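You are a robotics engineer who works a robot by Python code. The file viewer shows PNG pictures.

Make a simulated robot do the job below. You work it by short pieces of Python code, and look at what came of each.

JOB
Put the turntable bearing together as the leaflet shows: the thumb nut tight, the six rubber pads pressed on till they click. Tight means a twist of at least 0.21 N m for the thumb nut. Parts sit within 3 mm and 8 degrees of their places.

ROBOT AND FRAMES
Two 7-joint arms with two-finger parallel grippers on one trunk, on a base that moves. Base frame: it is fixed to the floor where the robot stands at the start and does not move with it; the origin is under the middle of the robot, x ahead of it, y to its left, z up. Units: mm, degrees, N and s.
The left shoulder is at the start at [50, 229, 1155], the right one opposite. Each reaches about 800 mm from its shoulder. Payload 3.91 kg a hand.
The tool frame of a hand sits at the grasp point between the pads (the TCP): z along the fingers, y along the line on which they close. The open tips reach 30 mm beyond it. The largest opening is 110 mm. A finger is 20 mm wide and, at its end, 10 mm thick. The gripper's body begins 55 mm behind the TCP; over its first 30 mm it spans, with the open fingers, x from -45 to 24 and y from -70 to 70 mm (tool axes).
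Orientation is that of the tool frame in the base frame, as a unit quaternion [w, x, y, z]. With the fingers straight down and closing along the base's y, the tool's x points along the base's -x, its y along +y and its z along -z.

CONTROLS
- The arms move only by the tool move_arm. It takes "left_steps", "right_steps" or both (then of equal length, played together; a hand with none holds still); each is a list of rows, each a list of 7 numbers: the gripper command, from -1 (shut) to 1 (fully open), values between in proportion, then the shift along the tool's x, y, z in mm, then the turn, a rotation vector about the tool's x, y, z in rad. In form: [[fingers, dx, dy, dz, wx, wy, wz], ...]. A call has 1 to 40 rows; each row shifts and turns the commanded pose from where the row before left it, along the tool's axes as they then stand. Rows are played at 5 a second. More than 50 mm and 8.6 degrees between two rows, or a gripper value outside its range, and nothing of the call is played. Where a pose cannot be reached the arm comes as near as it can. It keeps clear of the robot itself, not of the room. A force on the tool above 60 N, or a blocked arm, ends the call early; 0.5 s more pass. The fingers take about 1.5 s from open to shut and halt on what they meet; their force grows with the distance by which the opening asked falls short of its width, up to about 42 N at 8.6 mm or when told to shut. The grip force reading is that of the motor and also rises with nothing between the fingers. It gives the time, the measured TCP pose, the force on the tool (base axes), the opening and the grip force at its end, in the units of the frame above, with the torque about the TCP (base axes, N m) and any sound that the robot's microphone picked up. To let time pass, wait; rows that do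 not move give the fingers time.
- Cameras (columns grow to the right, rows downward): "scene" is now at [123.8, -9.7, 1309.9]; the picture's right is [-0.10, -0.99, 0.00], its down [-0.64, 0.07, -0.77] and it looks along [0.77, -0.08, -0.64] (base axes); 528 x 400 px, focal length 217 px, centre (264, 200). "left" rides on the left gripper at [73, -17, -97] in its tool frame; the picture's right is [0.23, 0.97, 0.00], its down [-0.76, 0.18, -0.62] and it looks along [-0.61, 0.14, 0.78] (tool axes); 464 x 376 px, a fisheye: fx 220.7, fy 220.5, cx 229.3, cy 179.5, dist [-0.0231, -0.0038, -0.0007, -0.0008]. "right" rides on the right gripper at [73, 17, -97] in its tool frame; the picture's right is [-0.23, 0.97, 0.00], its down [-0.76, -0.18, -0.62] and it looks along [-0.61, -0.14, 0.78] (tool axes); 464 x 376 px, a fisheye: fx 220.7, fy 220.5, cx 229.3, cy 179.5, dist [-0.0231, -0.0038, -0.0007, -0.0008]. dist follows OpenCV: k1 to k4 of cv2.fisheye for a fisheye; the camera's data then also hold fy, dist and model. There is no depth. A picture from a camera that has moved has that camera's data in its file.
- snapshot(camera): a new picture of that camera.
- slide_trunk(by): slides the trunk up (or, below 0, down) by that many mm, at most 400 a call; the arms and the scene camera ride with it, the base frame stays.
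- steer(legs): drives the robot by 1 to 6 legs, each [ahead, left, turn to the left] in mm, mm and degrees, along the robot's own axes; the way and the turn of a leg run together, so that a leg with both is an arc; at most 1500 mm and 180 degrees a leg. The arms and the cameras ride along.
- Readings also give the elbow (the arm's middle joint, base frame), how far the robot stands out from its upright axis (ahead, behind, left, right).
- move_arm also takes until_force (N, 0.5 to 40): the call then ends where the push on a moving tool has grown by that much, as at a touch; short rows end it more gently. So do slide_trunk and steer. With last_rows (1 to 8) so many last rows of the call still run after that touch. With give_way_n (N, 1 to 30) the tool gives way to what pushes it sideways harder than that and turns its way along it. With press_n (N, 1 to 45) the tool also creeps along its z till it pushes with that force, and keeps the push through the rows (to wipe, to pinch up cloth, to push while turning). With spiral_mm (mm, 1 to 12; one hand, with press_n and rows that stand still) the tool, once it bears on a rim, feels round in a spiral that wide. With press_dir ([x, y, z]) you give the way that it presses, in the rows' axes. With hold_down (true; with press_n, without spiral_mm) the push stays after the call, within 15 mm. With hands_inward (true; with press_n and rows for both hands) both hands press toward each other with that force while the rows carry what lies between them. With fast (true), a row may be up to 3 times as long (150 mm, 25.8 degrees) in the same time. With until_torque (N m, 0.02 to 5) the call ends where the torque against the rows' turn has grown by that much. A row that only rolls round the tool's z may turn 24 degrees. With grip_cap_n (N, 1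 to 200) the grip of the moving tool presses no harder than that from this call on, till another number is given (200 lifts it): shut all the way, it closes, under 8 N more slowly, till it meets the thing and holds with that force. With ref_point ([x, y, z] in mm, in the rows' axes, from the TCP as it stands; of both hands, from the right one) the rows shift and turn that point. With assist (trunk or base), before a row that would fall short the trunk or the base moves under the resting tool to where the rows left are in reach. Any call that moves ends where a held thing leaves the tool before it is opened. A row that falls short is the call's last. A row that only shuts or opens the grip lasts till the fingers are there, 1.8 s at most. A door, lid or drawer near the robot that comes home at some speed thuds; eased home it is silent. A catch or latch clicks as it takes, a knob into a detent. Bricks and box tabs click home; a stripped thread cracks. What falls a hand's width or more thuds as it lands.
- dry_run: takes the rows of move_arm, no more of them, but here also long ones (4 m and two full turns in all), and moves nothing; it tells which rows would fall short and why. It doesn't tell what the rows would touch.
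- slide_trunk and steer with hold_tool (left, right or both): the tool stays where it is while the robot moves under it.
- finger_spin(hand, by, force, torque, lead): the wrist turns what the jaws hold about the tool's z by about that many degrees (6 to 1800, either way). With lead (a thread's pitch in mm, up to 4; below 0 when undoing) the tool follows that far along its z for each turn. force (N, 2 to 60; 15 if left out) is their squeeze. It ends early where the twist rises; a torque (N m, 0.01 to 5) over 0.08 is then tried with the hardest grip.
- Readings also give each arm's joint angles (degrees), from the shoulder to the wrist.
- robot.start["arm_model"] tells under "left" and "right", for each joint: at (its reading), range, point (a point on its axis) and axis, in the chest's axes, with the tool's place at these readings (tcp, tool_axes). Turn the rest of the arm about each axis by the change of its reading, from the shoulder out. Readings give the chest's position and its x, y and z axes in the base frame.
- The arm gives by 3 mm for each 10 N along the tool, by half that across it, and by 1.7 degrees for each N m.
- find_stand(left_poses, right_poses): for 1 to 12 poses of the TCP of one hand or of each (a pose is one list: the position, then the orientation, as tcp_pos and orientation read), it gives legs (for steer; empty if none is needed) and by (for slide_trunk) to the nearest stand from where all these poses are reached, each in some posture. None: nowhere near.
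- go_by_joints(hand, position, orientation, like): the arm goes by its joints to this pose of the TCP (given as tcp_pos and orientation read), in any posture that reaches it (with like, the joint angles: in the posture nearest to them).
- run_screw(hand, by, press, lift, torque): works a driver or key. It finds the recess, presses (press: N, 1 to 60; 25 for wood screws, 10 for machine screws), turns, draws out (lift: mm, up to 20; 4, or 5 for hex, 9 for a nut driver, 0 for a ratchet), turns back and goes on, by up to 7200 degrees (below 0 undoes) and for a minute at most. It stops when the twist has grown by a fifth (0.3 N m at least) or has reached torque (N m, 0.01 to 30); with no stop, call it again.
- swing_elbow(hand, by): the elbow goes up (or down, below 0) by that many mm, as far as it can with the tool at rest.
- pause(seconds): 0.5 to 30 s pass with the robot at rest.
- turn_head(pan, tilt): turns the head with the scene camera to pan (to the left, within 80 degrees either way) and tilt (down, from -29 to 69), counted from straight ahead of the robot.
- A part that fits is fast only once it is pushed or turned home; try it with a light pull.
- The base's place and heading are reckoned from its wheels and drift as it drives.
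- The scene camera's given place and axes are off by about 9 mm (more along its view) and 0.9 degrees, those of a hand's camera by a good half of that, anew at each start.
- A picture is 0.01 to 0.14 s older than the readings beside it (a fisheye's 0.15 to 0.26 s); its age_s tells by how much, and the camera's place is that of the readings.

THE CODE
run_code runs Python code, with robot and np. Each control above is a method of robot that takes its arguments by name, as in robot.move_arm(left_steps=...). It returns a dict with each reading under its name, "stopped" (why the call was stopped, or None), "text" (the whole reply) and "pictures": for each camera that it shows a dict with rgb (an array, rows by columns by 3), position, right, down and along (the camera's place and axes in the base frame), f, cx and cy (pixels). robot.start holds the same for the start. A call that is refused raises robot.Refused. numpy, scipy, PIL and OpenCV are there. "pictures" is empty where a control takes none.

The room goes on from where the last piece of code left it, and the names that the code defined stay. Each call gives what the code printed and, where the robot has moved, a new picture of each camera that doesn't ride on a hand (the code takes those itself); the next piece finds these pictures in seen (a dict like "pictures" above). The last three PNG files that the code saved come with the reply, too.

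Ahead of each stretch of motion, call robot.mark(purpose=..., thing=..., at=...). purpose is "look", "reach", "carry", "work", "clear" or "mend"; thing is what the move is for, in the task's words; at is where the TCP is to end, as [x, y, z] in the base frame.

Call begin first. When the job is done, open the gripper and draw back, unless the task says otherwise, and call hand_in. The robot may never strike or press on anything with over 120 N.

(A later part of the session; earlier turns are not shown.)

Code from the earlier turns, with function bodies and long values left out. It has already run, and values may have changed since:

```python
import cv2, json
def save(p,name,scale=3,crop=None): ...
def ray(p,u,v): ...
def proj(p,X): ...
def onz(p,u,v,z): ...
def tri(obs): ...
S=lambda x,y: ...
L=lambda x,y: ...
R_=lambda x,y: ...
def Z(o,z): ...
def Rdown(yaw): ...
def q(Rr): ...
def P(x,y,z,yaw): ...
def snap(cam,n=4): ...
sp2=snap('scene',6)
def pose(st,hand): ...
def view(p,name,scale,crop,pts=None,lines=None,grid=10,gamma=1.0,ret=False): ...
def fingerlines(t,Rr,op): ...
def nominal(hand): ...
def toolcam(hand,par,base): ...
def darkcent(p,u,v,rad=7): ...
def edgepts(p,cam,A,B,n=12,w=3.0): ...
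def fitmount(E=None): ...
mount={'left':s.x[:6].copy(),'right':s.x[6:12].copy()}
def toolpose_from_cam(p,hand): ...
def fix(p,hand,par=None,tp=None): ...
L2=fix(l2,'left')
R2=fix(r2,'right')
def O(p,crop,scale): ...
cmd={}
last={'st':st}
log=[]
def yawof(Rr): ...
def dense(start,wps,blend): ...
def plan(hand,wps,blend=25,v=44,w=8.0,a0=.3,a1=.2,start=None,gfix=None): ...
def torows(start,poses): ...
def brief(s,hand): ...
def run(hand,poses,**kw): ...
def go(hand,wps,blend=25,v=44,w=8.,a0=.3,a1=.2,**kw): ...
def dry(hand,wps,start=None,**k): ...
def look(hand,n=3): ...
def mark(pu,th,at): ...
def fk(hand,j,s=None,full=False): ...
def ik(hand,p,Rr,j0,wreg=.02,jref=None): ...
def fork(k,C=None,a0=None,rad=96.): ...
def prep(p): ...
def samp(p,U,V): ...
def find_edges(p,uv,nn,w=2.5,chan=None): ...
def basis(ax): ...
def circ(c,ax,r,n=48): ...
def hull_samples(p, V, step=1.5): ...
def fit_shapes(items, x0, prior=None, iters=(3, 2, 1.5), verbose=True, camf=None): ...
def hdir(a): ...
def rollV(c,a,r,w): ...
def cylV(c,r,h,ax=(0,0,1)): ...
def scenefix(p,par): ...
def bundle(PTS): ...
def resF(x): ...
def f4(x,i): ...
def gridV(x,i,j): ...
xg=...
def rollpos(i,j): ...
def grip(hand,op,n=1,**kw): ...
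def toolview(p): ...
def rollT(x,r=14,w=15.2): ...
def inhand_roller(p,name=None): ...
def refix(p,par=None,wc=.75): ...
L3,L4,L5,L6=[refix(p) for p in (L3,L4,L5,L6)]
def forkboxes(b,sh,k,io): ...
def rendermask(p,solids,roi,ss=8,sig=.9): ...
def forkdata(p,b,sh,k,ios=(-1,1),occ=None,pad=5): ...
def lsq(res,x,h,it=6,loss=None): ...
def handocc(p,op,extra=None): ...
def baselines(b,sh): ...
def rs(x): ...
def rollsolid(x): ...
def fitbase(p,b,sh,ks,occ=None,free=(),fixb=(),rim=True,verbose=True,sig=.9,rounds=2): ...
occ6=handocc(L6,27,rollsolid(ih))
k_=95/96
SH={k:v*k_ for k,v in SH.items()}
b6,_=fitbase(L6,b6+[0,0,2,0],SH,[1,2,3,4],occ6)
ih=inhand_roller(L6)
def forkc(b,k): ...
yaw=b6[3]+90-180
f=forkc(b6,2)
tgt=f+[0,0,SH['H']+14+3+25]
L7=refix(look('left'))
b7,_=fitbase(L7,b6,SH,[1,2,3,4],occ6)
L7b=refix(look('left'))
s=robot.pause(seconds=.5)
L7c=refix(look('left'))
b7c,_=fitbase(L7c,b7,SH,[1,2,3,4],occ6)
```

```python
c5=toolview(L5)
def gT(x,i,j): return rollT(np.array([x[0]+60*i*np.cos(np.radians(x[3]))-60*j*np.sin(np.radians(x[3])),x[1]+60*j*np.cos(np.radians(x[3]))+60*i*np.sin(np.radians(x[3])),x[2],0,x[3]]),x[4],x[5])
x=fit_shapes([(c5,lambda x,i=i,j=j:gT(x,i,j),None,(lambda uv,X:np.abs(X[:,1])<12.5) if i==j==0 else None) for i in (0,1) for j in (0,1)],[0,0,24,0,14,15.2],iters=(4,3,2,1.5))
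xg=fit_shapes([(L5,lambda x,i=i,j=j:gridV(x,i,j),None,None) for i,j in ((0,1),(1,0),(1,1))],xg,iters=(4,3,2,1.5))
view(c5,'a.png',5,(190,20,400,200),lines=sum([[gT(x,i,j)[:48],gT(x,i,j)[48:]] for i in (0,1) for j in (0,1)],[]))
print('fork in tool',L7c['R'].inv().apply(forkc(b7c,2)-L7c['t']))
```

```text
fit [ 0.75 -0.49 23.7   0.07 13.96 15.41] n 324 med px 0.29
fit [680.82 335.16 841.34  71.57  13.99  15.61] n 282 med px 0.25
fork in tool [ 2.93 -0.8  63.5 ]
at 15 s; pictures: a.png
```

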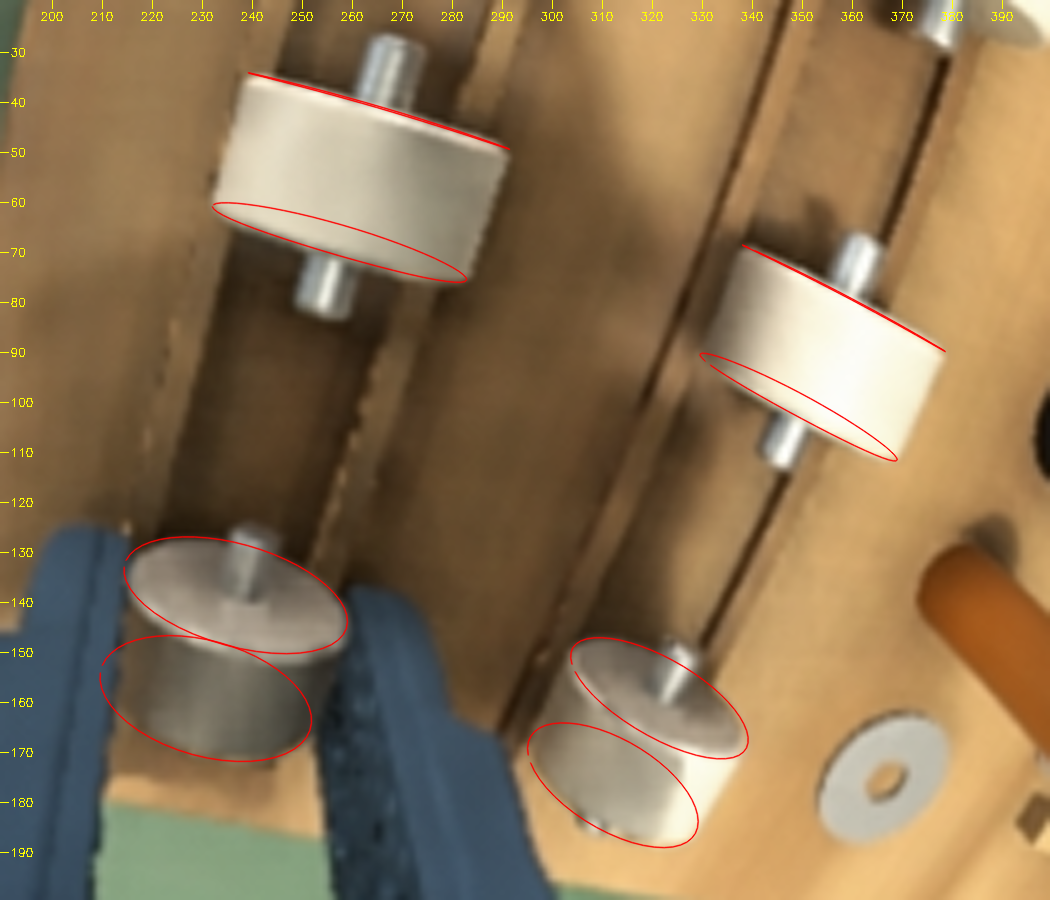

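```python
def settle(hand):
    last['st']=robot.pause(seconds=.5)
def lookS(hand,n=3):
    settle(hand); return refix(look(hand,n))
def line(hand,p1,n,op=None,Rr=None,start=None):
    c=start or cmd[hand]; op=c[2] if op is None else op; Rr=Rr or c[1]
    return [[c[0]+(np.array(p1)-c[0])*(i+1)/n,Rr,op] for i in range(n)]
c=cmd['left']; p1=c[0]+c[1].apply([2.2,-.6,1.]); p2=p1-[0,0,25]
mark('carry','roller 1',p2+[0,0,3])
ps=[[p1,c[1],23.]]; ps+=line('left',p2,6,start=ps[0])
run('left',ps,until_force=3)
L8=lookS('left'); brief(last['st'],'left')
b8,_=fitbase(L8,b7c,SH,[1,2,3],occ6)
print('fork in tool',L8['R'].inv().apply(forkc(b8,2)-L8['t']))
view(L8,'a.png',8,(170,90,320,210),gamma=.8)
```

```text
t=16.9 stop=stopped in row 7 (left hand): the force on the tool changed by as much as was asked; the commanded pose now lies on the row's line, as far along as the tool got tcp=[732.  165.1 885.2] yaw=-107.4 tilt=[0.34 0.11] cmd=[732.  165.1 885.2] F=[-1.9, 0.9, 0.3] M=[0.04, 0.03, 0.02] op=26.9 gf=17.1 j=[66.4, 31.1, -74.1, 99.9, 70.8, -96.6, -24.9]
    ["left joints allow a turn about the tool's z of: [150.0, -200.0]", "stopped in row 7 (left hand): the force on the tool changed by as much as was asked; the commanded pose now lies on the row's line, as far along as the tool got"]
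shot 8 cam-tcp [734.04 165.09 885.76] read [732.1 165.  885.5] cmd [732.  165.1 885.2] yaw -107.32
t=17.4 stop=None tcp=[732.1 165.  885.5] yaw=-107.4 tilt=[0.34 0.11] cmd=[732.  165.1 885.2] F=[-1.2, 0.7, -0.1] M=[0.01, 0.07, 0.03] op=26.9 gf=17.9 j=[66.4, 31.1, -74.1, 99.9, 70.8, -96.6, -24.8]
base [703.1   74.78 841.57 -17.03] {} rms 0.104 n 1983
fork in tool [-0.11 -1.27 43.74]
at 17 s; pictures: scene, a.png
```

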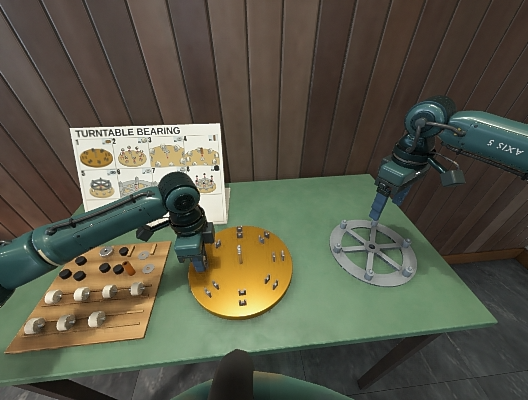

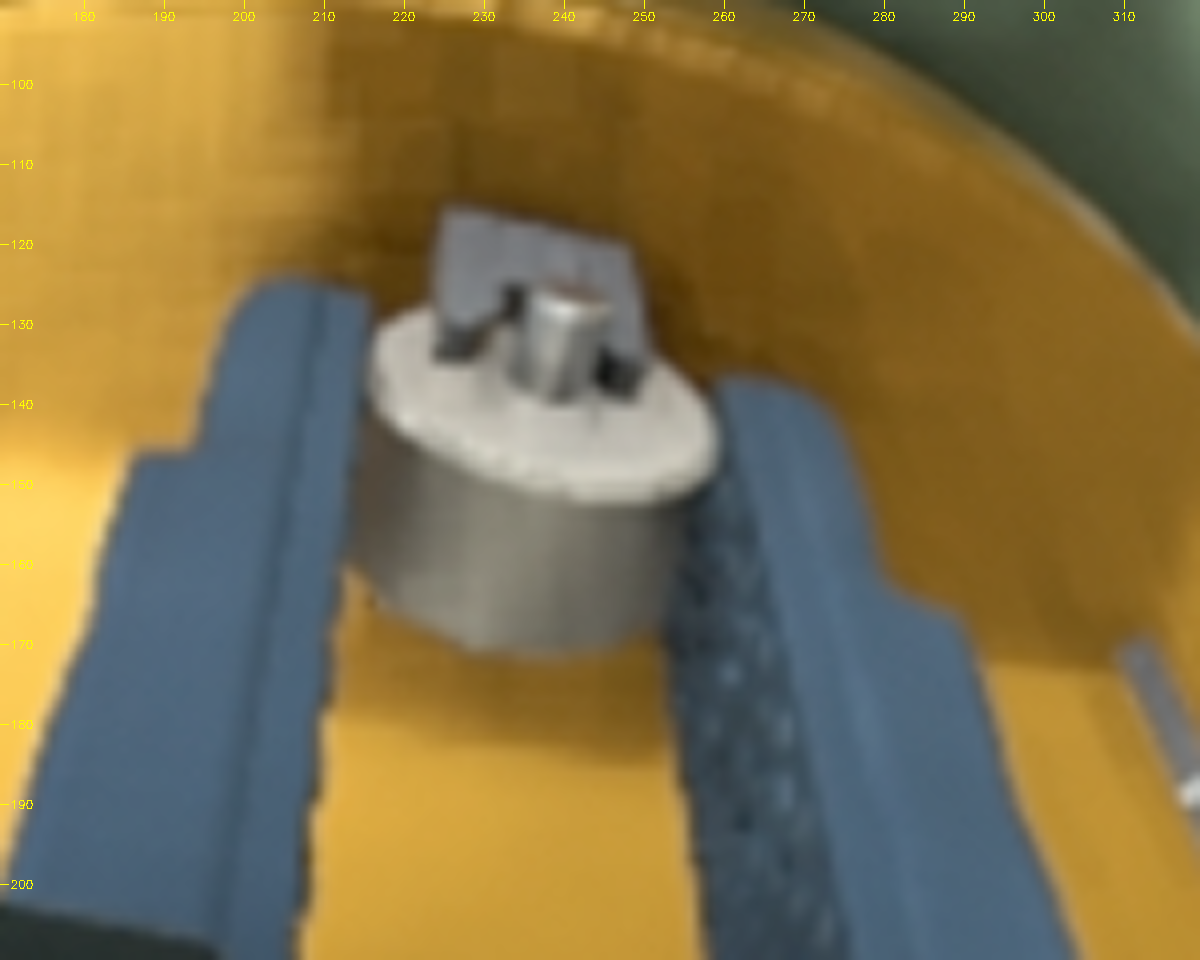

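```python
def run(hand,poses,**kw):
    start=list(cmd[hand]); rows=torows(start,poses)
    s=robot.move_arm(**{hand+'_steps':rows},**kw); last['st']=s
    t,Rr=pose(s,hand)
    if 'press_n' in kw and 'spiral_mm' in kw: cmd[hand]=[t,Rr,poses[-1][2]]
    elif s['stopped'] or 'press_n' in kw:
        best=None; Pp=[start]+poses
        if 'press_n' in kw:
            z=poses[-1][1].apply([0,0,1]); best=(0,poses[-1][0]+z*((t-poses[-1][0])@z),poses[-1][1],poses[-1][2])
        else:
          for a,b in zip(Pp[:-1],Pp[1:]):
            d=b[0]-a[0]; f=np.clip((t-a[0])@d/max(d@d,1e-9),0,1); pp=a[0]+f*d; e=np.linalg.norm(pp-t)
            if best is None or e<best[0]: best=(e,pp,b[1],b[2])
        cmd[hand]=list(best[1:])
    else: cmd[hand]=list(poses[-1])
    log.append((hand,list(cmd[hand]),s)); brief(s,hand); return s
def brief(s,hand):
    t,Rr=pose(s,hand); e=(Rr*Rdown(yawof(Rr)).inv()).as_rotvec(degrees=True)
    print(f"t={s['time']} stop={(s['stopped'] or '')[:90]} tcp={t} yaw={yawof(Rr):.1f} tilt={e[:2]} cmd={cmd[hand][0]} F={s[hand+'_force']} M={s[hand+'_moment']} op={s[hand+'_opening']} gf={s[hand+'_finger_force']} j={s[hand+'_joint angles']}")
    ex=[x for x in s['text'].split('\n') if not any(x.startswith(k) for k in ('time','left_','right_','trunk travel','robot x','stands out','chest','head pan','left joints allow','right joints allow','stopped in row'))]
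    if ex: print('   ',ex)
mount['left'][1]-=.3
cmd['left']=[np.array([p1[0],p1[1],885.3]),Rdown(yaw),23.]
c=cmd['left']; pa=c[0]+c[1].apply([0,-1.4,.5]); pb=pa-[0,0,3.5]
ps=[[pa,c[1],23.]]; ps+=line('left',pb,2,start=ps[0])
run('left',ps,until_force=3)
mark('clear','roller 1',cmd['left'][0])
grip('left',40)
L9=lookS('left'); b9,_=fitbase(L9,b7c,SH,[1,3],handocc(L9,40,rollsolid(ih)))
print('fork in tool',L9['R'].inv().apply(forkc(b9,2)-L9['t']))
view(L9,'a.png',8,(170,90,320,210),gamma=.8)
```

```text
t=18.4 stop= tcp=[732.9 164.5 881.4] yaw=-107.4 tilt=[0.25 0.04] cmd=[732.23 165.27 881.3 ] F=[-0.4, 0.0, 1.1] M=[-0.02, 0.0, -0.01] op=26.9 gf=16.9 j=[66.0, 31.2, -74.3, 100.0, 70.4, -96.2, -24.8]
t=18.9 stop= tcp=[732.9 164.5 881.4] yaw=-107.4 tilt=[0.25 0.04] cmd=[732.23 165.27 881.3 ] F=[0.4, -0.3, -0.1] M=[-0.01, 0.01, 0.0] op=39.7 gf=0.0 j=[66.0, 31.2, -74.3, 100.0, 70.4, -96.2, -24.8]
shot 9 cam-tcp [733.14 166.93 882.22] read [732.9 164.5 881.4] cmd [732.23 165.27 881.3 ] yaw -107.31
base [703.75  74.6  842.14 -17.12] {} rms 0.084 n 1663
fork in tool [-0.25 -0.67 39.29]
at 19 s; pictures: scene, a.png
```

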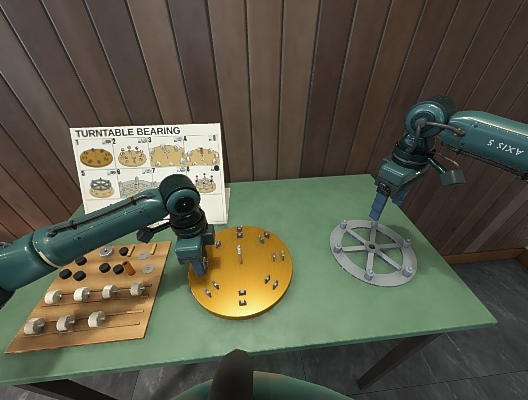

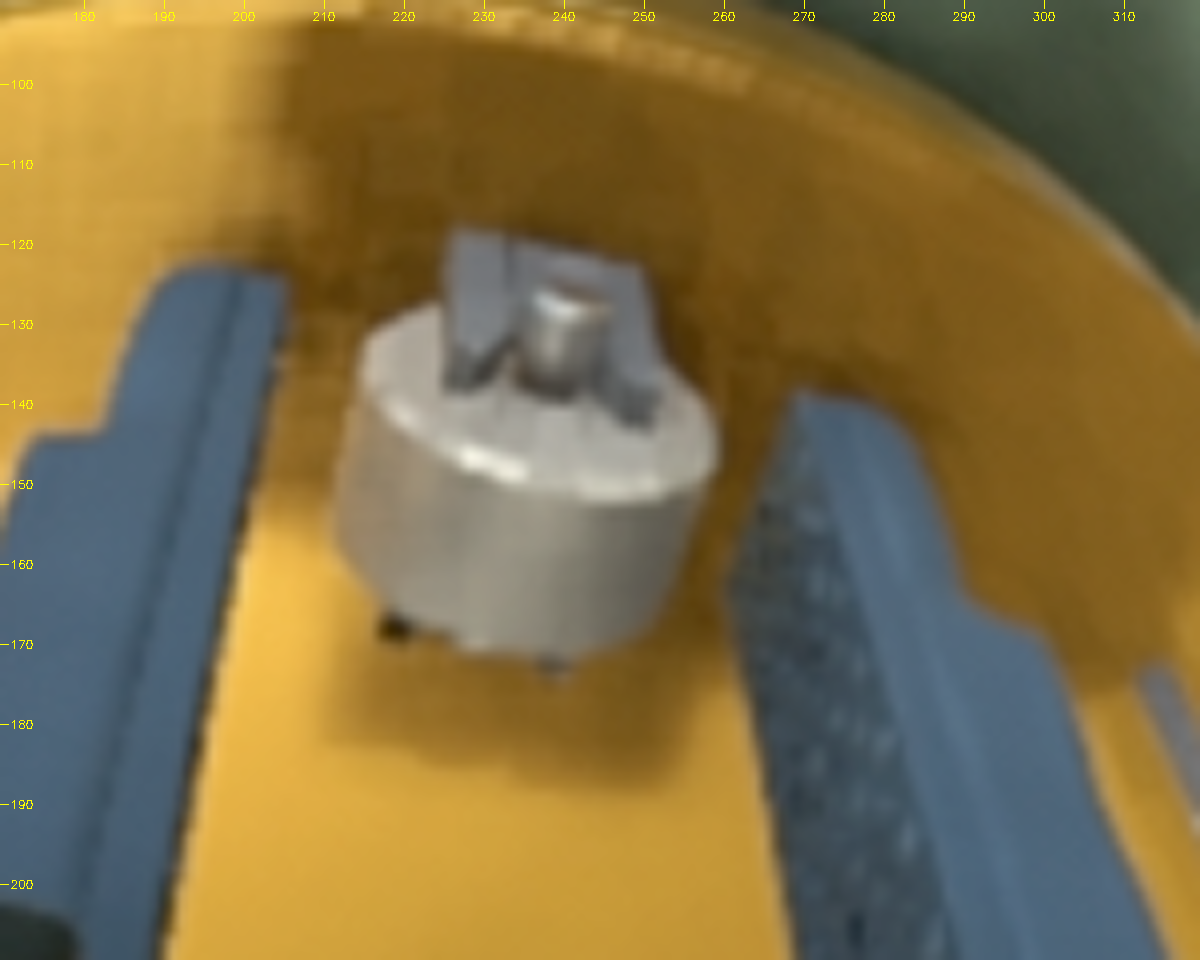

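```python
def inhand_x(p,z=23.7):
    c=toolview(p)
    x=fit_shapes([(c,lambda x:rollT(np.array([x[0],x[1],z,0,0]),x[2],15.3),None,lambda uv,X:np.abs(X[:,1])<12.5)],[.5,0,13.8],prior=lambda x:[x[1]/.5,(x[2]-13.8)/.3],iters=(4,3,2,1.5))
    return x
print(inhand_x(L7c),inhand_x(L8))
B=np.array([704.0,74.5,841.6,-17.1]); SH['h']=13.5
def segdist(a,b,c):
    a,b,c=[np.array(x[:2]) for x in (a,b,c)]; d=b-a; f=np.clip((c-a)@d/max(d@d,1e-9),0,1); return np.linalg.norm(a+f*d-c)
def hop(hand,tgt,yaw,op,zf,blend=28,op_mid=None):
    c=cmd[hand]; om=op if op_mid is None else op_mid
    return plan(hand,[(np.r_[c[0][:2],max(zf,c[0][2]+1)],c[1],c[2]),(np.r_[tgt[:2],max(zf,tgt[2]+1)],yaw,om),(tgt,yaw,op)],blend=blend)
def zfly(a,b,lo=935,hi=968): return hi if segdist(a,b,B)<60 else lo
FY={0:-17.1,1:-152.1,3:-62.1,4:-17.1,5:-152.1,6:-107.1,7:-62.1}
yawT=xg[3]-180; bfits=[]
def pick_roller(n,i,j):
    tgt=rollpos(i,j)+[0,0,23.7]; mark('reach',f'roller {n}',tgt)
    ps=hop('left',tgt,yawT,40,zfly(cmd['left'][0],tgt)); ps.append([ps[-1][0],ps[-1][1],23.])
    s=run('left',ps); assert not s['stopped'] and 25.5<s['left_opening']<28.5
def hover_roller(n,k,ks,name='a.png'):
    tgt=forkc(B,k); tgt[2]=906; tgt=tgt+Rdown(FY[k]).apply([-.5,0,0]); mark('carry',f'roller {n}',np.r_[tgt[:2],881.])
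    s=run('left',hop('left',tgt,FY[k],23,zfly(cmd['left'][0],tgt,940))); assert not s['stopped']
    p=lookS('left'); ihx=inhand_x(p)
    ex=rollsolid(np.array([ihx[0],0,23.7,0,0]))
    for kk in done:
        V=rollV(forkc(B,kk)+[0,0,16],B[3]+45*kk,15,34); ex.append(p['R'].inv().apply(V-p['t']))
    b,_=fitbase(p,B,SH,ks,handocc(p,27,ex)); bfits.append((k,p,b))
    ft=p['R'].inv().apply(forkc(b,k)-p['t']); print('fork in tool',ft,'inhand',ihx,'yaw diff %.2f'%((b[3]+45*k-yawof(p['R'])+90)%180-90))
    view(p,name,4,(60,20,400,240),lines=baselines(b,SH),grid=20)
    return ft,ihx
done=[2]
pick_roller(2,1,0)
ft,ihx=hover_roller(2,3,[3,4,5,1])
```

```text
fit [ 0.76 -0.21 13.46] n 55 med px 0.12
fit [ 0.62 -0.18 13.6 ] n 44 med px 0.25
[ 0.76 -0.21 13.46] [ 0.62 -0.18 13.6 ]
t=22.4 stop= tcp=[698.9 392.1 864.7] yaw=-108.4 tilt=[-0.12 -0.23] cmd=[699.79 392.09 865.04] F=[-1.1, 0.1, 0.1] M=[-0.02, -0.02, -0.01] op=26.7 gf=17.4 j=[51.5, 75.2, -67.8, 123.6, 73.6, -82.4, -43.1]
t=25.0 stop= tcp=[659.3 158.  905.5] yaw=-62.3 tilt=[-0.2   0.12] cmd=[659.78 158.02 906.  ] F=[0.4, -0.2, -0.3] M=[0.0, -0.01, -0.01] op=26.7 gf=16.9 j=[70.1, 31.4, -79.3, 114.0, 74.5, -96.5, 35.5]
shot 10 cam-tcp [659.86 158.59 903.66] read [659.2 158.2 905.7] cmd [659.78 158.02 906.  ] yaw -62.32
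fit [-1.33 -0.07 13.45] n 58 med px 0.20
base [703.92  74.34 842.48 -17.04] {} rms 0.098 n 1933
fork in tool [ 0.32 -0.19 63.19] inhand [-1.33 -0.07 13.45] yaw diff 0.11
at 26 s; pictures: scene, a.png
```

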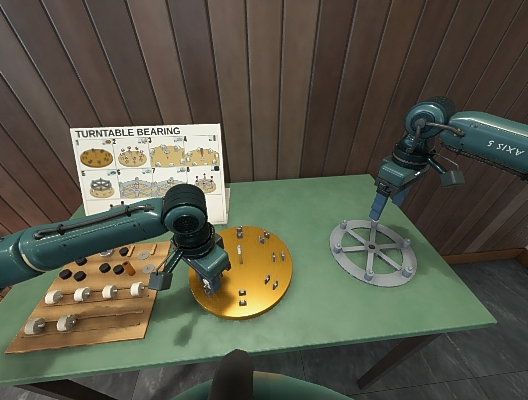

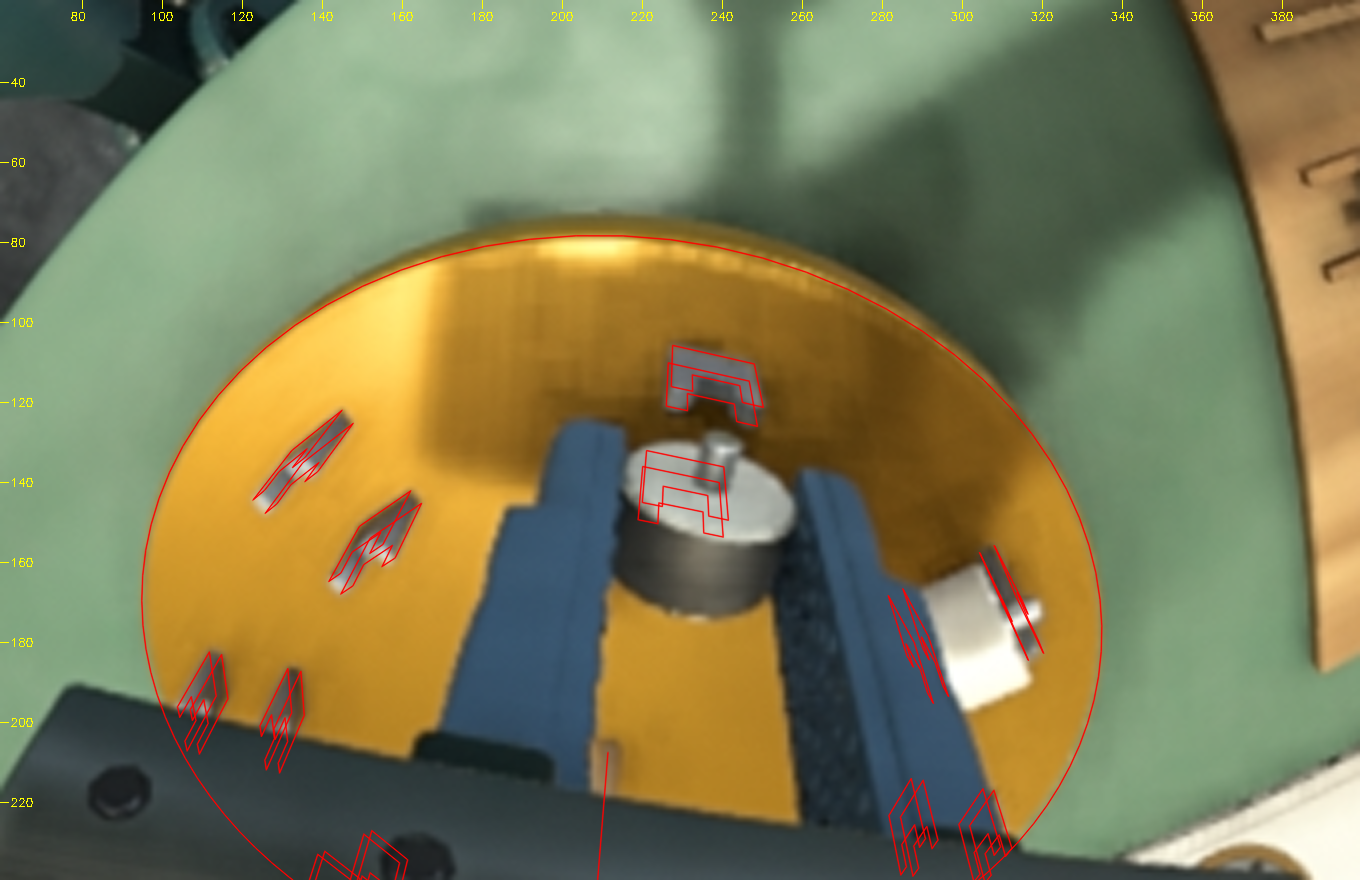

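```python
def set_roller(n,k,ft,ihx,name='b.png'):
    c=cmd['left']; d=np.array([ft[0]-ihx[0],ft[1]-ihx[1],2.]); assert np.abs(d[:2]).max()<4
    p1=c[0]+c[1].apply(d); p2=np.r_[p1[:2],880.8]
    ps=[[p1,c[1],23.]]; ps+=line('left',p2,5,start=ps[0])
    s=run('left',ps,until_force=3)
    z=cmd['left'][0][2]
    if z>885.8:
        print('HIGH',z); p=lookS('left'); view(p,name,8,(170,90,320,210),gamma=.8); return False
    mark('clear',f'roller {n}',cmd['left'][0]); grip('left',40); done.append(k)
    p=refix(look('left')); view(p,name,6,(170,90,320,210),gamma=.8); return True
if set_roller(2,3,ft,ihx):
    pick_roller(3,2,0)
    ft,ihx=hover_roller(3,4,[4,5,6])
```

```text
t=27.1 stop= tcp=[657.9 159.  881.2] yaw=-62.4 tilt=[-0.35  0.08] cmd=[658.91 159.42 880.8 ] F=[0.2, -0.2, 0.6] M=[-0.01, 0.02, 0.01] op=26.7 gf=16.6 j=[67.7, 31.6, -81.0, 113.2, 71.5, -94.3, 34.7]
t=27.7 stop= tcp=[657.9 159.  881.1] yaw=-62.3 tilt=[ 0.35 -0.08] cmd=[658.91 159.42 880.8 ] F=[-1.1, 0.2, -0.4] M=[0.02, 0.01, 0.02] op=39.6 gf=0.1 j=[67.8, 31.3, -81.2, 113.0, 71.4, -94.7, 34.9]
shot 11 cam-tcp [659.22 159.86 881.39] read [657.9 159.  881.1] cmd [658.91 159.42 880.8 ] yaw -62.30
t=31.2 stop= tcp=[719.  451.1 865.1] yaw=-108.6 tilt=[ 0.13 -0.19] cmd=[718.75 449.01 865.04] F=[0.4, 0.4, 0.2] M=[-0.01, 0.02, 0.01] op=26.9 gf=16.2 j=[57.7, 83.1, -75.3, 118.5, 78.0, -76.4, -54.5]
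t=35.0 stop= tcp=[613.4 102.9 906.9] yaw=-17.2 tilt=[-0.23  0.03] cmd=[613.68 102.29 906.  ] F=[-0.3, -0.3, -0.9] M=[-0.01, -0.01, 0.04] op=26.9 gf=17.2 j=[72.7, 19.7, -83.4, 112.0, 75.1, -96.3, 91.1]
shot 12 cam-tcp [614.41 103.84 905.58] read [613.3 103.  907.2] cmd [613.68 102.29 906.  ] yaw -17.14
fit [-1.51 -0.13 13.2 ] n 56 med px 0.11
base [704.47  73.97 842.   -17.03] {} rms 0.090 n 1925
fork in tool [-0.14 -0.71 64.1 ] inhand [-1.51 -0.13 13.2 ] yaw diff 0.09
at 35 s; pictures: scene, b.png, a.png
```

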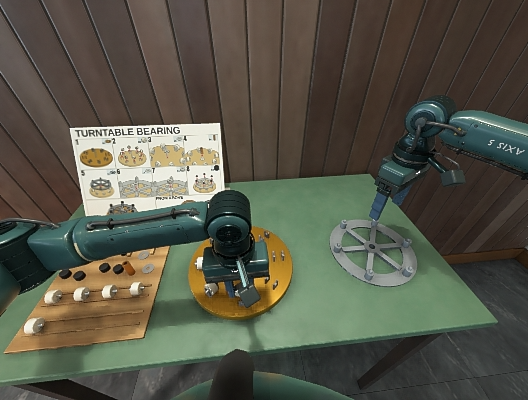

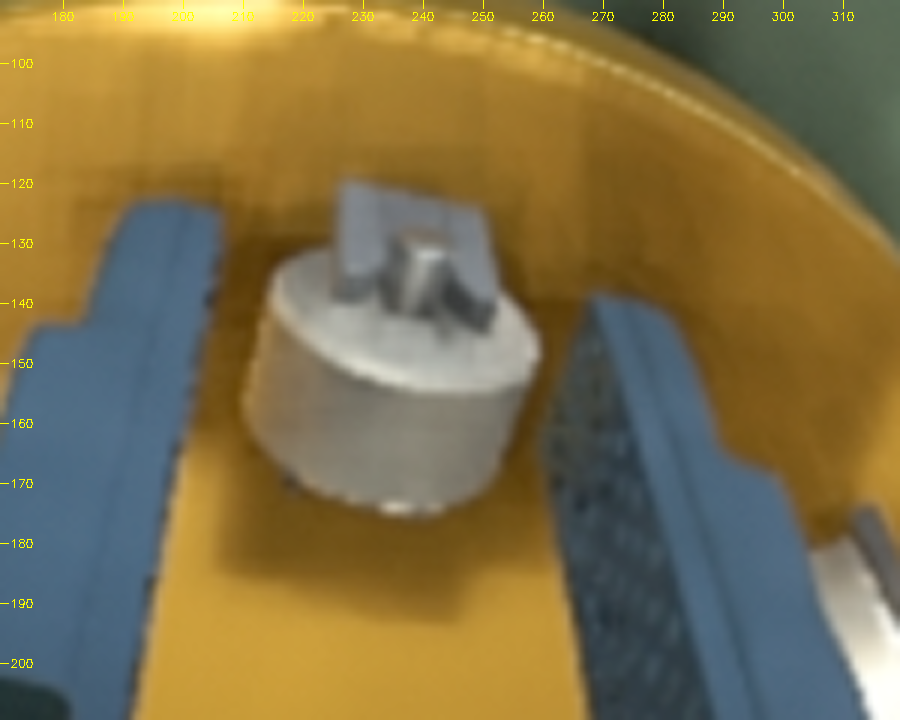

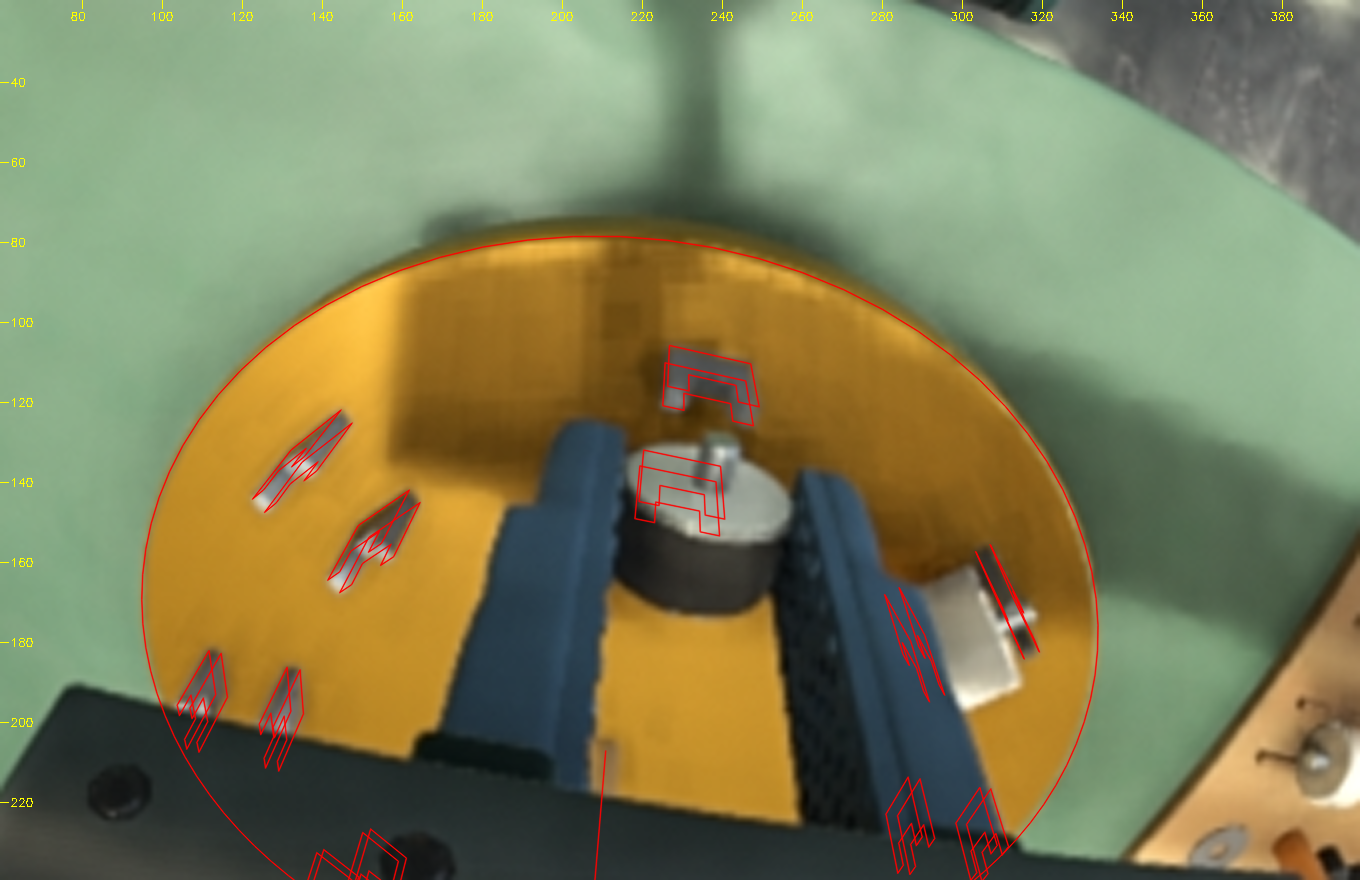

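```python
xg[:3]+=-1.2*hdir(xg[3])
B=np.array([704.1,74.3,841.9,-17.07])
def hover_roller(n,k,ks,name='a.png'):
    tgt=forkc(B,k); tgt[2]=906; mark('carry',f'roller {n}',np.r_[tgt[:2],881.])
    s=run('left',hop('left',tgt,FY[k],23,zfly(cmd['left'][0],tgt,940))); assert not s['stopped']
    p=lookS('left'); ihx=inhand_x(p)
    ex=rollsolid(np.array([ihx[0],0,23.7,0,0]))
    for kk in done:
        V=rollV(forkc(B,kk)+[0,0,16],B[3]+45*kk,15,34); ex.append(p['R'].inv().apply(V-p['t']))
    b,_=fitbase(p,B,SH,ks,handocc(p,27,ex)); bfits.append((k,p,b))
    ft=p['R'].inv().apply(forkc(b,k)-p['t']); print('fork in tool',ft,'inhand',ihx,'yaw diff %.2f'%((b[3]+45*k-yawof(p['R'])+90)%180-90))
    view(p,name,3,(20,0,460,240),lines=baselines(b,SH),grid=20)
    return ft,ihx
if set_roller(3,4,ft,ihx):
    pick_roller(4,3,0)
    ft,ihx=hover_roller(4,5,[5,6])
```

```text
t=37.5 stop=stopped in row 6 (left hand): the force on the tool changed by as much as was asked; the c tcp=[612.5 102.8 880.3] yaw=-17.2 tilt=[-0.23  0.03] cmd=[612.19 102.14 880.8 ] F=[0.5, -0.8, 0.5] M=[-0.01, 0.02, 0.02] op=26.9 gf=16.6 j=[70.4, 19.7, -85.4, 110.9, 71.9, -94.2, 90.3]
t=38.1 stop= tcp=[612.5 102.8 880.2] yaw=-17.2 tilt=[-0.23  0.03] cmd=[612.19 102.14 880.8 ] F=[-0.2, -0.6, -0.2] M=[-0.01, 0.02, 0.02] op=39.6 gf=0.0 j=[70.4, 19.7, -85.4, 110.9, 71.9, -94.2, 90.3]
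shot 13 cam-tcp [614.95 102.96 882.58] read [612.5 102.8 880.2] cmd [612.19 102.14 880.8 ] yaw -17.28
t=42.4 stop= tcp=[735.3 503.2 865.7] yaw=-108.4 tilt=[-0.07  0.09] cmd=[737.34 504.8  865.04] F=[0.2, -0.7, 0.2] M=[0.03, -0.01, 0.02] op=26.6 gf=16.9 j=[62.6, 88.2, -80.3, 112.0, 82.4, -73.8, -65.9]
t=46.1 stop= tcp=[620.4  30.2 906. ] yaw=-151.8 tilt=[-0.19 -0.17] cmd=[620.17  29.8  906.  ] F=[-0.3, -1.1, 0.0] M=[0.01, 0.04, 0.01] op=26.6 gf=16.6 j=[77.0, 7.2, -86.4, 96.3, 77.2, -93.1, -45.8]
shot 14 cam-tcp [620.38  31.65 904.87] read [620.3  30.4 906. ] cmd [620.17  29.8  906.  ] yaw -151.77
fit [ 2.07 -0.28 13.14] n 58 med px 0.18
base [704.11  73.77 841.41 -17.51] {} rms 0.089 n 1858
fork in tool [-0.44 -0.06 64.45] inhand [ 2.07 -0.28 13.14] yaw diff -0.48
at 47 s; pictures: scene, b.png, a.png
```

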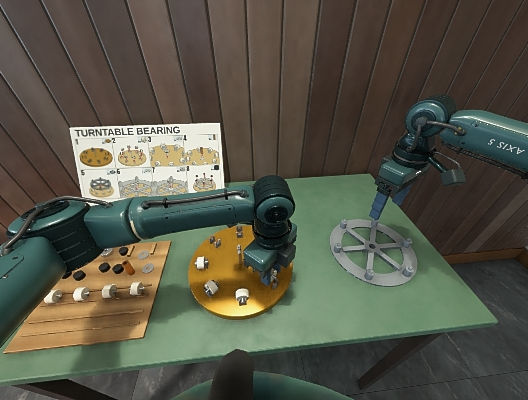

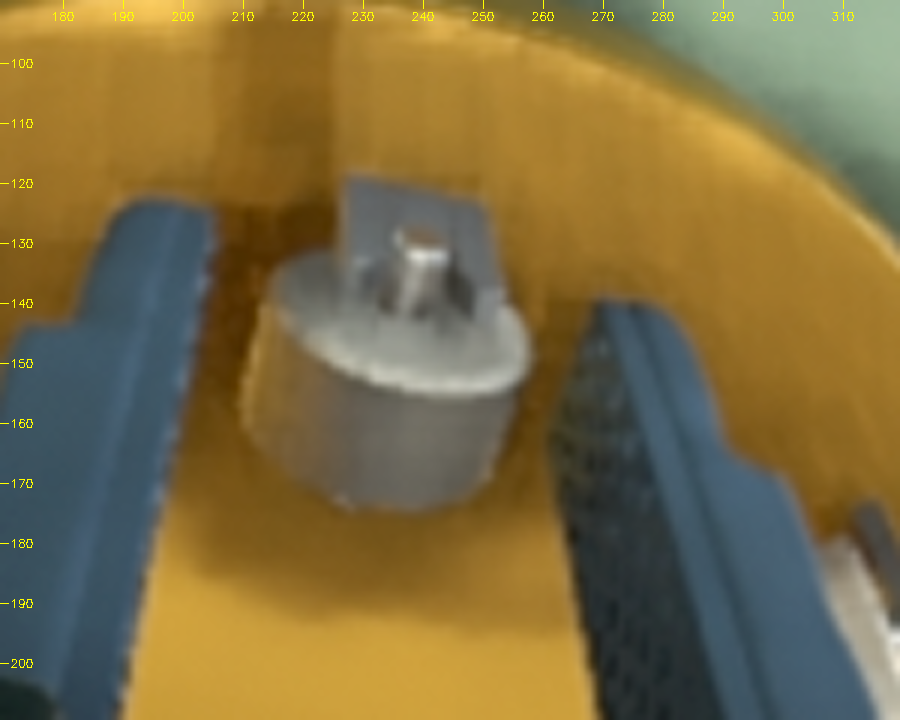

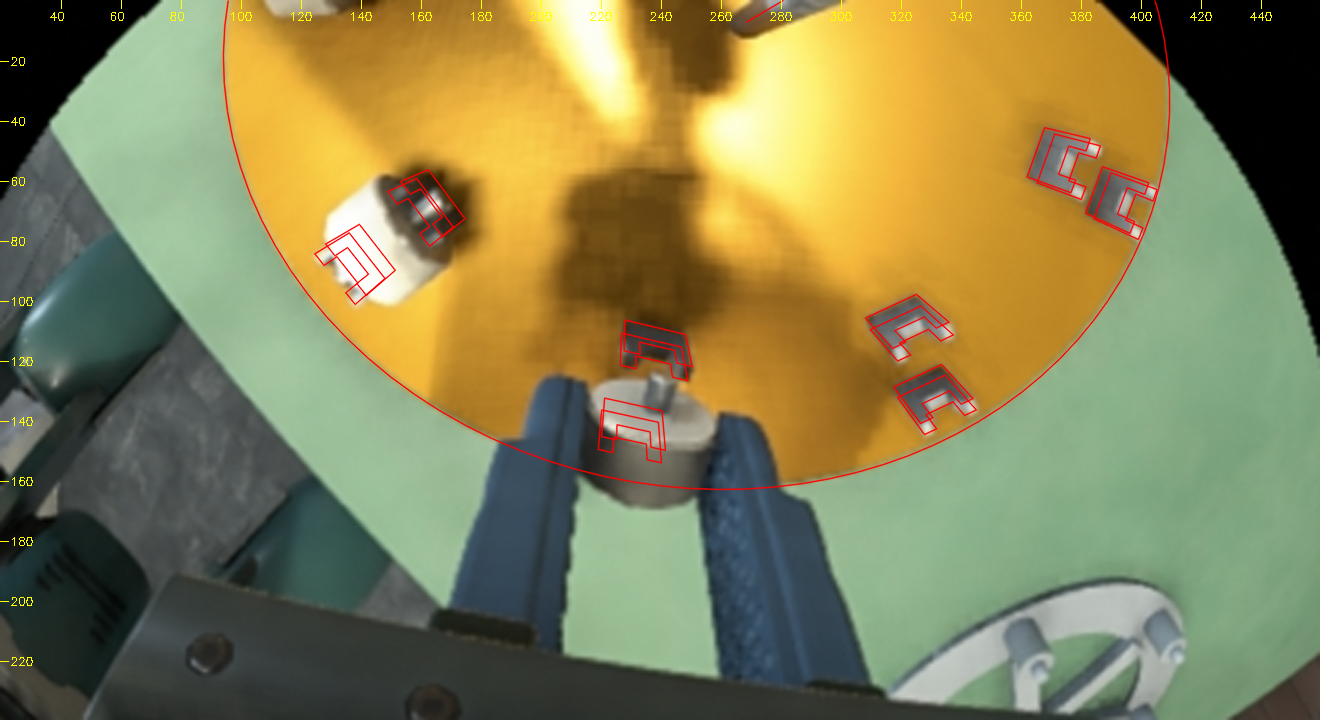

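```python
xg[:3]+=.6*hdir(xg[3])
if set_roller(4,5,ft,ihx):
    pick_roller(5,0,1)
    ft,ihx=hover_roller(5,6,[6,7,0])
```

```text
t=48.6 stop=stopped in row 6 (left hand): the force on the tool changed by as much as was asked; the c tcp=[617.1  28.7 883.3] yaw=-151.9 tilt=[-0.19 -0.17] cmd=[618.06  28.43 883.3 ] F=[-0.3, 0.0, 0.4] M=[0.04, 0.01, -0.02] op=26.6 gf=16.8 j=[74.8, 6.7, -88.3, 95.1, 74.8, -91.1, -46.1]
t=49.2 stop= tcp=[617.   28.7 883.2] yaw=-151.9 tilt=[-0.19 -0.17] cmd=[618.06  28.43 883.3 ] F=[-0.3, 0.7, -0.1] M=[0.0, 0.04, -0.02] op=39.6 gf=0.1 j=[74.8, 6.7, -88.3, 95.1, 74.8, -91.1, -46.1]
shot 15 cam-tcp [618.84  28.51 882.54] read [617.   28.7 883.2] cmd [618.06  28.43 883.3 ] yaw -151.83
t=52.7 stop= tcp=[736.5 315.6 864.1] yaw=-108.4 tilt=[ 0.07 -0.09] cmd=[737.55 315.63 865.04] F=[-0.2, 0.9, 0.1] M=[-0.01, 0.01, -0.01] op=26.9 gf=16.6 j=[68.4, 59.1, -82.2, 113.2, 75.5, -84.4, -36.7]
t=55.9 stop= tcp=[678.2 -16.5 906.1] yaw=-106.8 tilt=[-0.02 -0.16] cmd=[676.21 -16.51 906.  ] F=[-0.3, 0.7, -0.1] M=[0.01, -0.02, 0.04] op=26.9 gf=17.1 j=[77.5, -0.6, -84.3, 75.2, 76.4, -92.4, -14.3]
shot 16 cam-tcp [678.38 -14.71 906.04] read [678.1 -16.4 906.3] cmd [676.21 -16.51 906.  ] yaw -106.83
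fit [-0.46  0.13 13.88] n 56 med px 0.18
base [703.45  74.97 842.4  -17.55] {} rms 0.100 n 3181
fork in tool [ 0.07 -2.04 63.64] inhand [-0.46  0.13 13.88] yaw diff -0.51
at 56 s; pictures: scene, b.png, a.png
```

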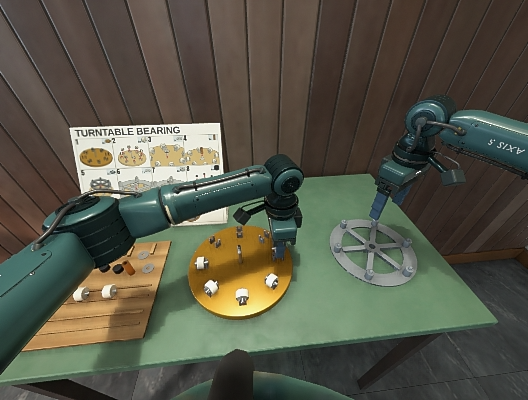

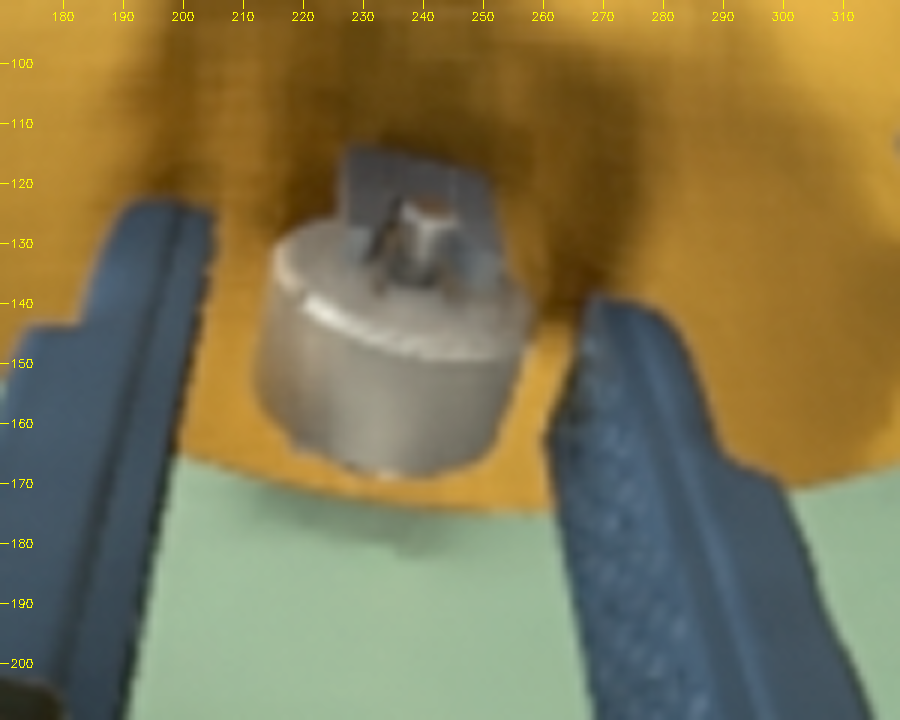

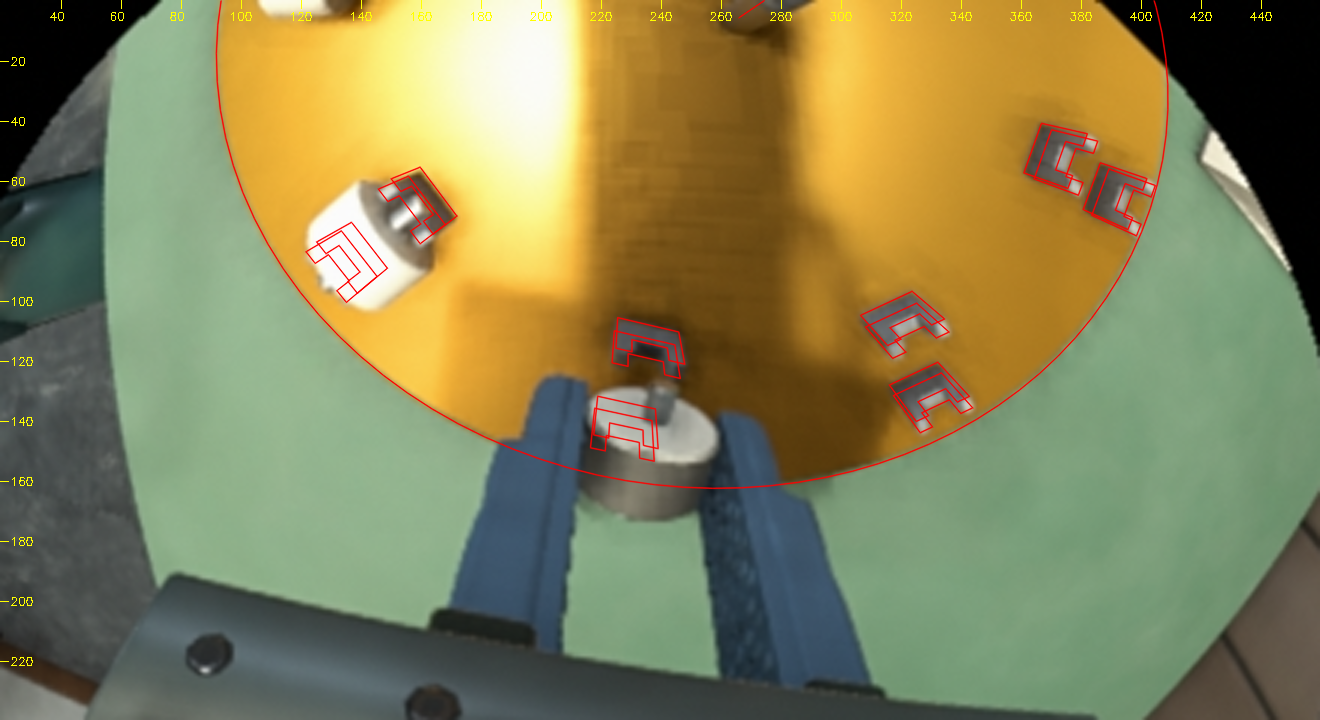

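```python
if set_roller(5,6,ft,ihx):
    pick_roller(6,1,1)
    ft,ihx=hover_roller(6,7,[7,0,1])
```

```text
t=58.3 stop=stopped in row 6 (left hand): the force on the tool changed by as much as was asked; the c tcp=[675.4 -15.  883.2] yaw=-107.0 tilt=[-0.12 -0.23] cmd=[674.3  -15.37 883.2 ] F=[1.9, -1.3, 0.2] M=[-0.03, -0.01, -0.02] op=26.9 gf=16.3 j=[75.4, -0.4, -85.5, 75.2, 74.5, -90.6, -14.3]
t=58.9 stop= tcp=[675.2 -14.9 883.2] yaw=-107.0 tilt=[-0.02 -0.16] cmd=[674.3  -15.37 883.2 ] F=[0.2, 0.2, 0.5] M=[0.01, 0.01, 0.02] op=40.1 gf=0.0 j=[75.4, -0.4, -85.5, 75.2, 74.6, -90.6, -14.3]
shot 17 cam-tcp [675.92 -13.58 883.79] read [675.2 -14.9 883.2] cmd [674.3  -15.37 883.2 ] yaw -107.01
t=63.2 stop= tcp=[755.5 373.6 865.1] yaw=-108.6 tilt=[0.09 0.07] cmd=[756.52 372.55 865.04] F=[0.1, 0.7, -0.1] M=[0.01, -0.04, 0.0] op=26.7 gf=16.8 j=[64.9, 67.2, -78.2, 110.9, 76.9, -82.8, -47.3]
t=66.7 stop= tcp=[749.9 -10.  906.1] yaw=-62.3 tilt=[ 0.2  -0.12] cmd=[748.6   -9.63 906.  ] F=[-0.4, -0.2, -0.6] M=[0.02, -0.01, -0.01] op=26.7 gf=16.6 j=[77.9, -1.7, -80.6, 60.4, 74.5, -92.5, 16.3]
shot 18 cam-tcp [749.66 -10.84 906.66] read [749.6 -10.  906.1] cmd [748.6   -9.63 906.  ] yaw -62.21
fit [-0.99 -0.13 13.48] n 52 med px 0.10
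base [703.09  75.51 841.46 -17.24] {} rms 0.111 n 3192
fork in tool [ 1.8  -0.8  64.63] inhand [-0.99 -0.13 13.48] yaw diff -0.11
at 67 s; pictures: scene, b.png, a.png
```

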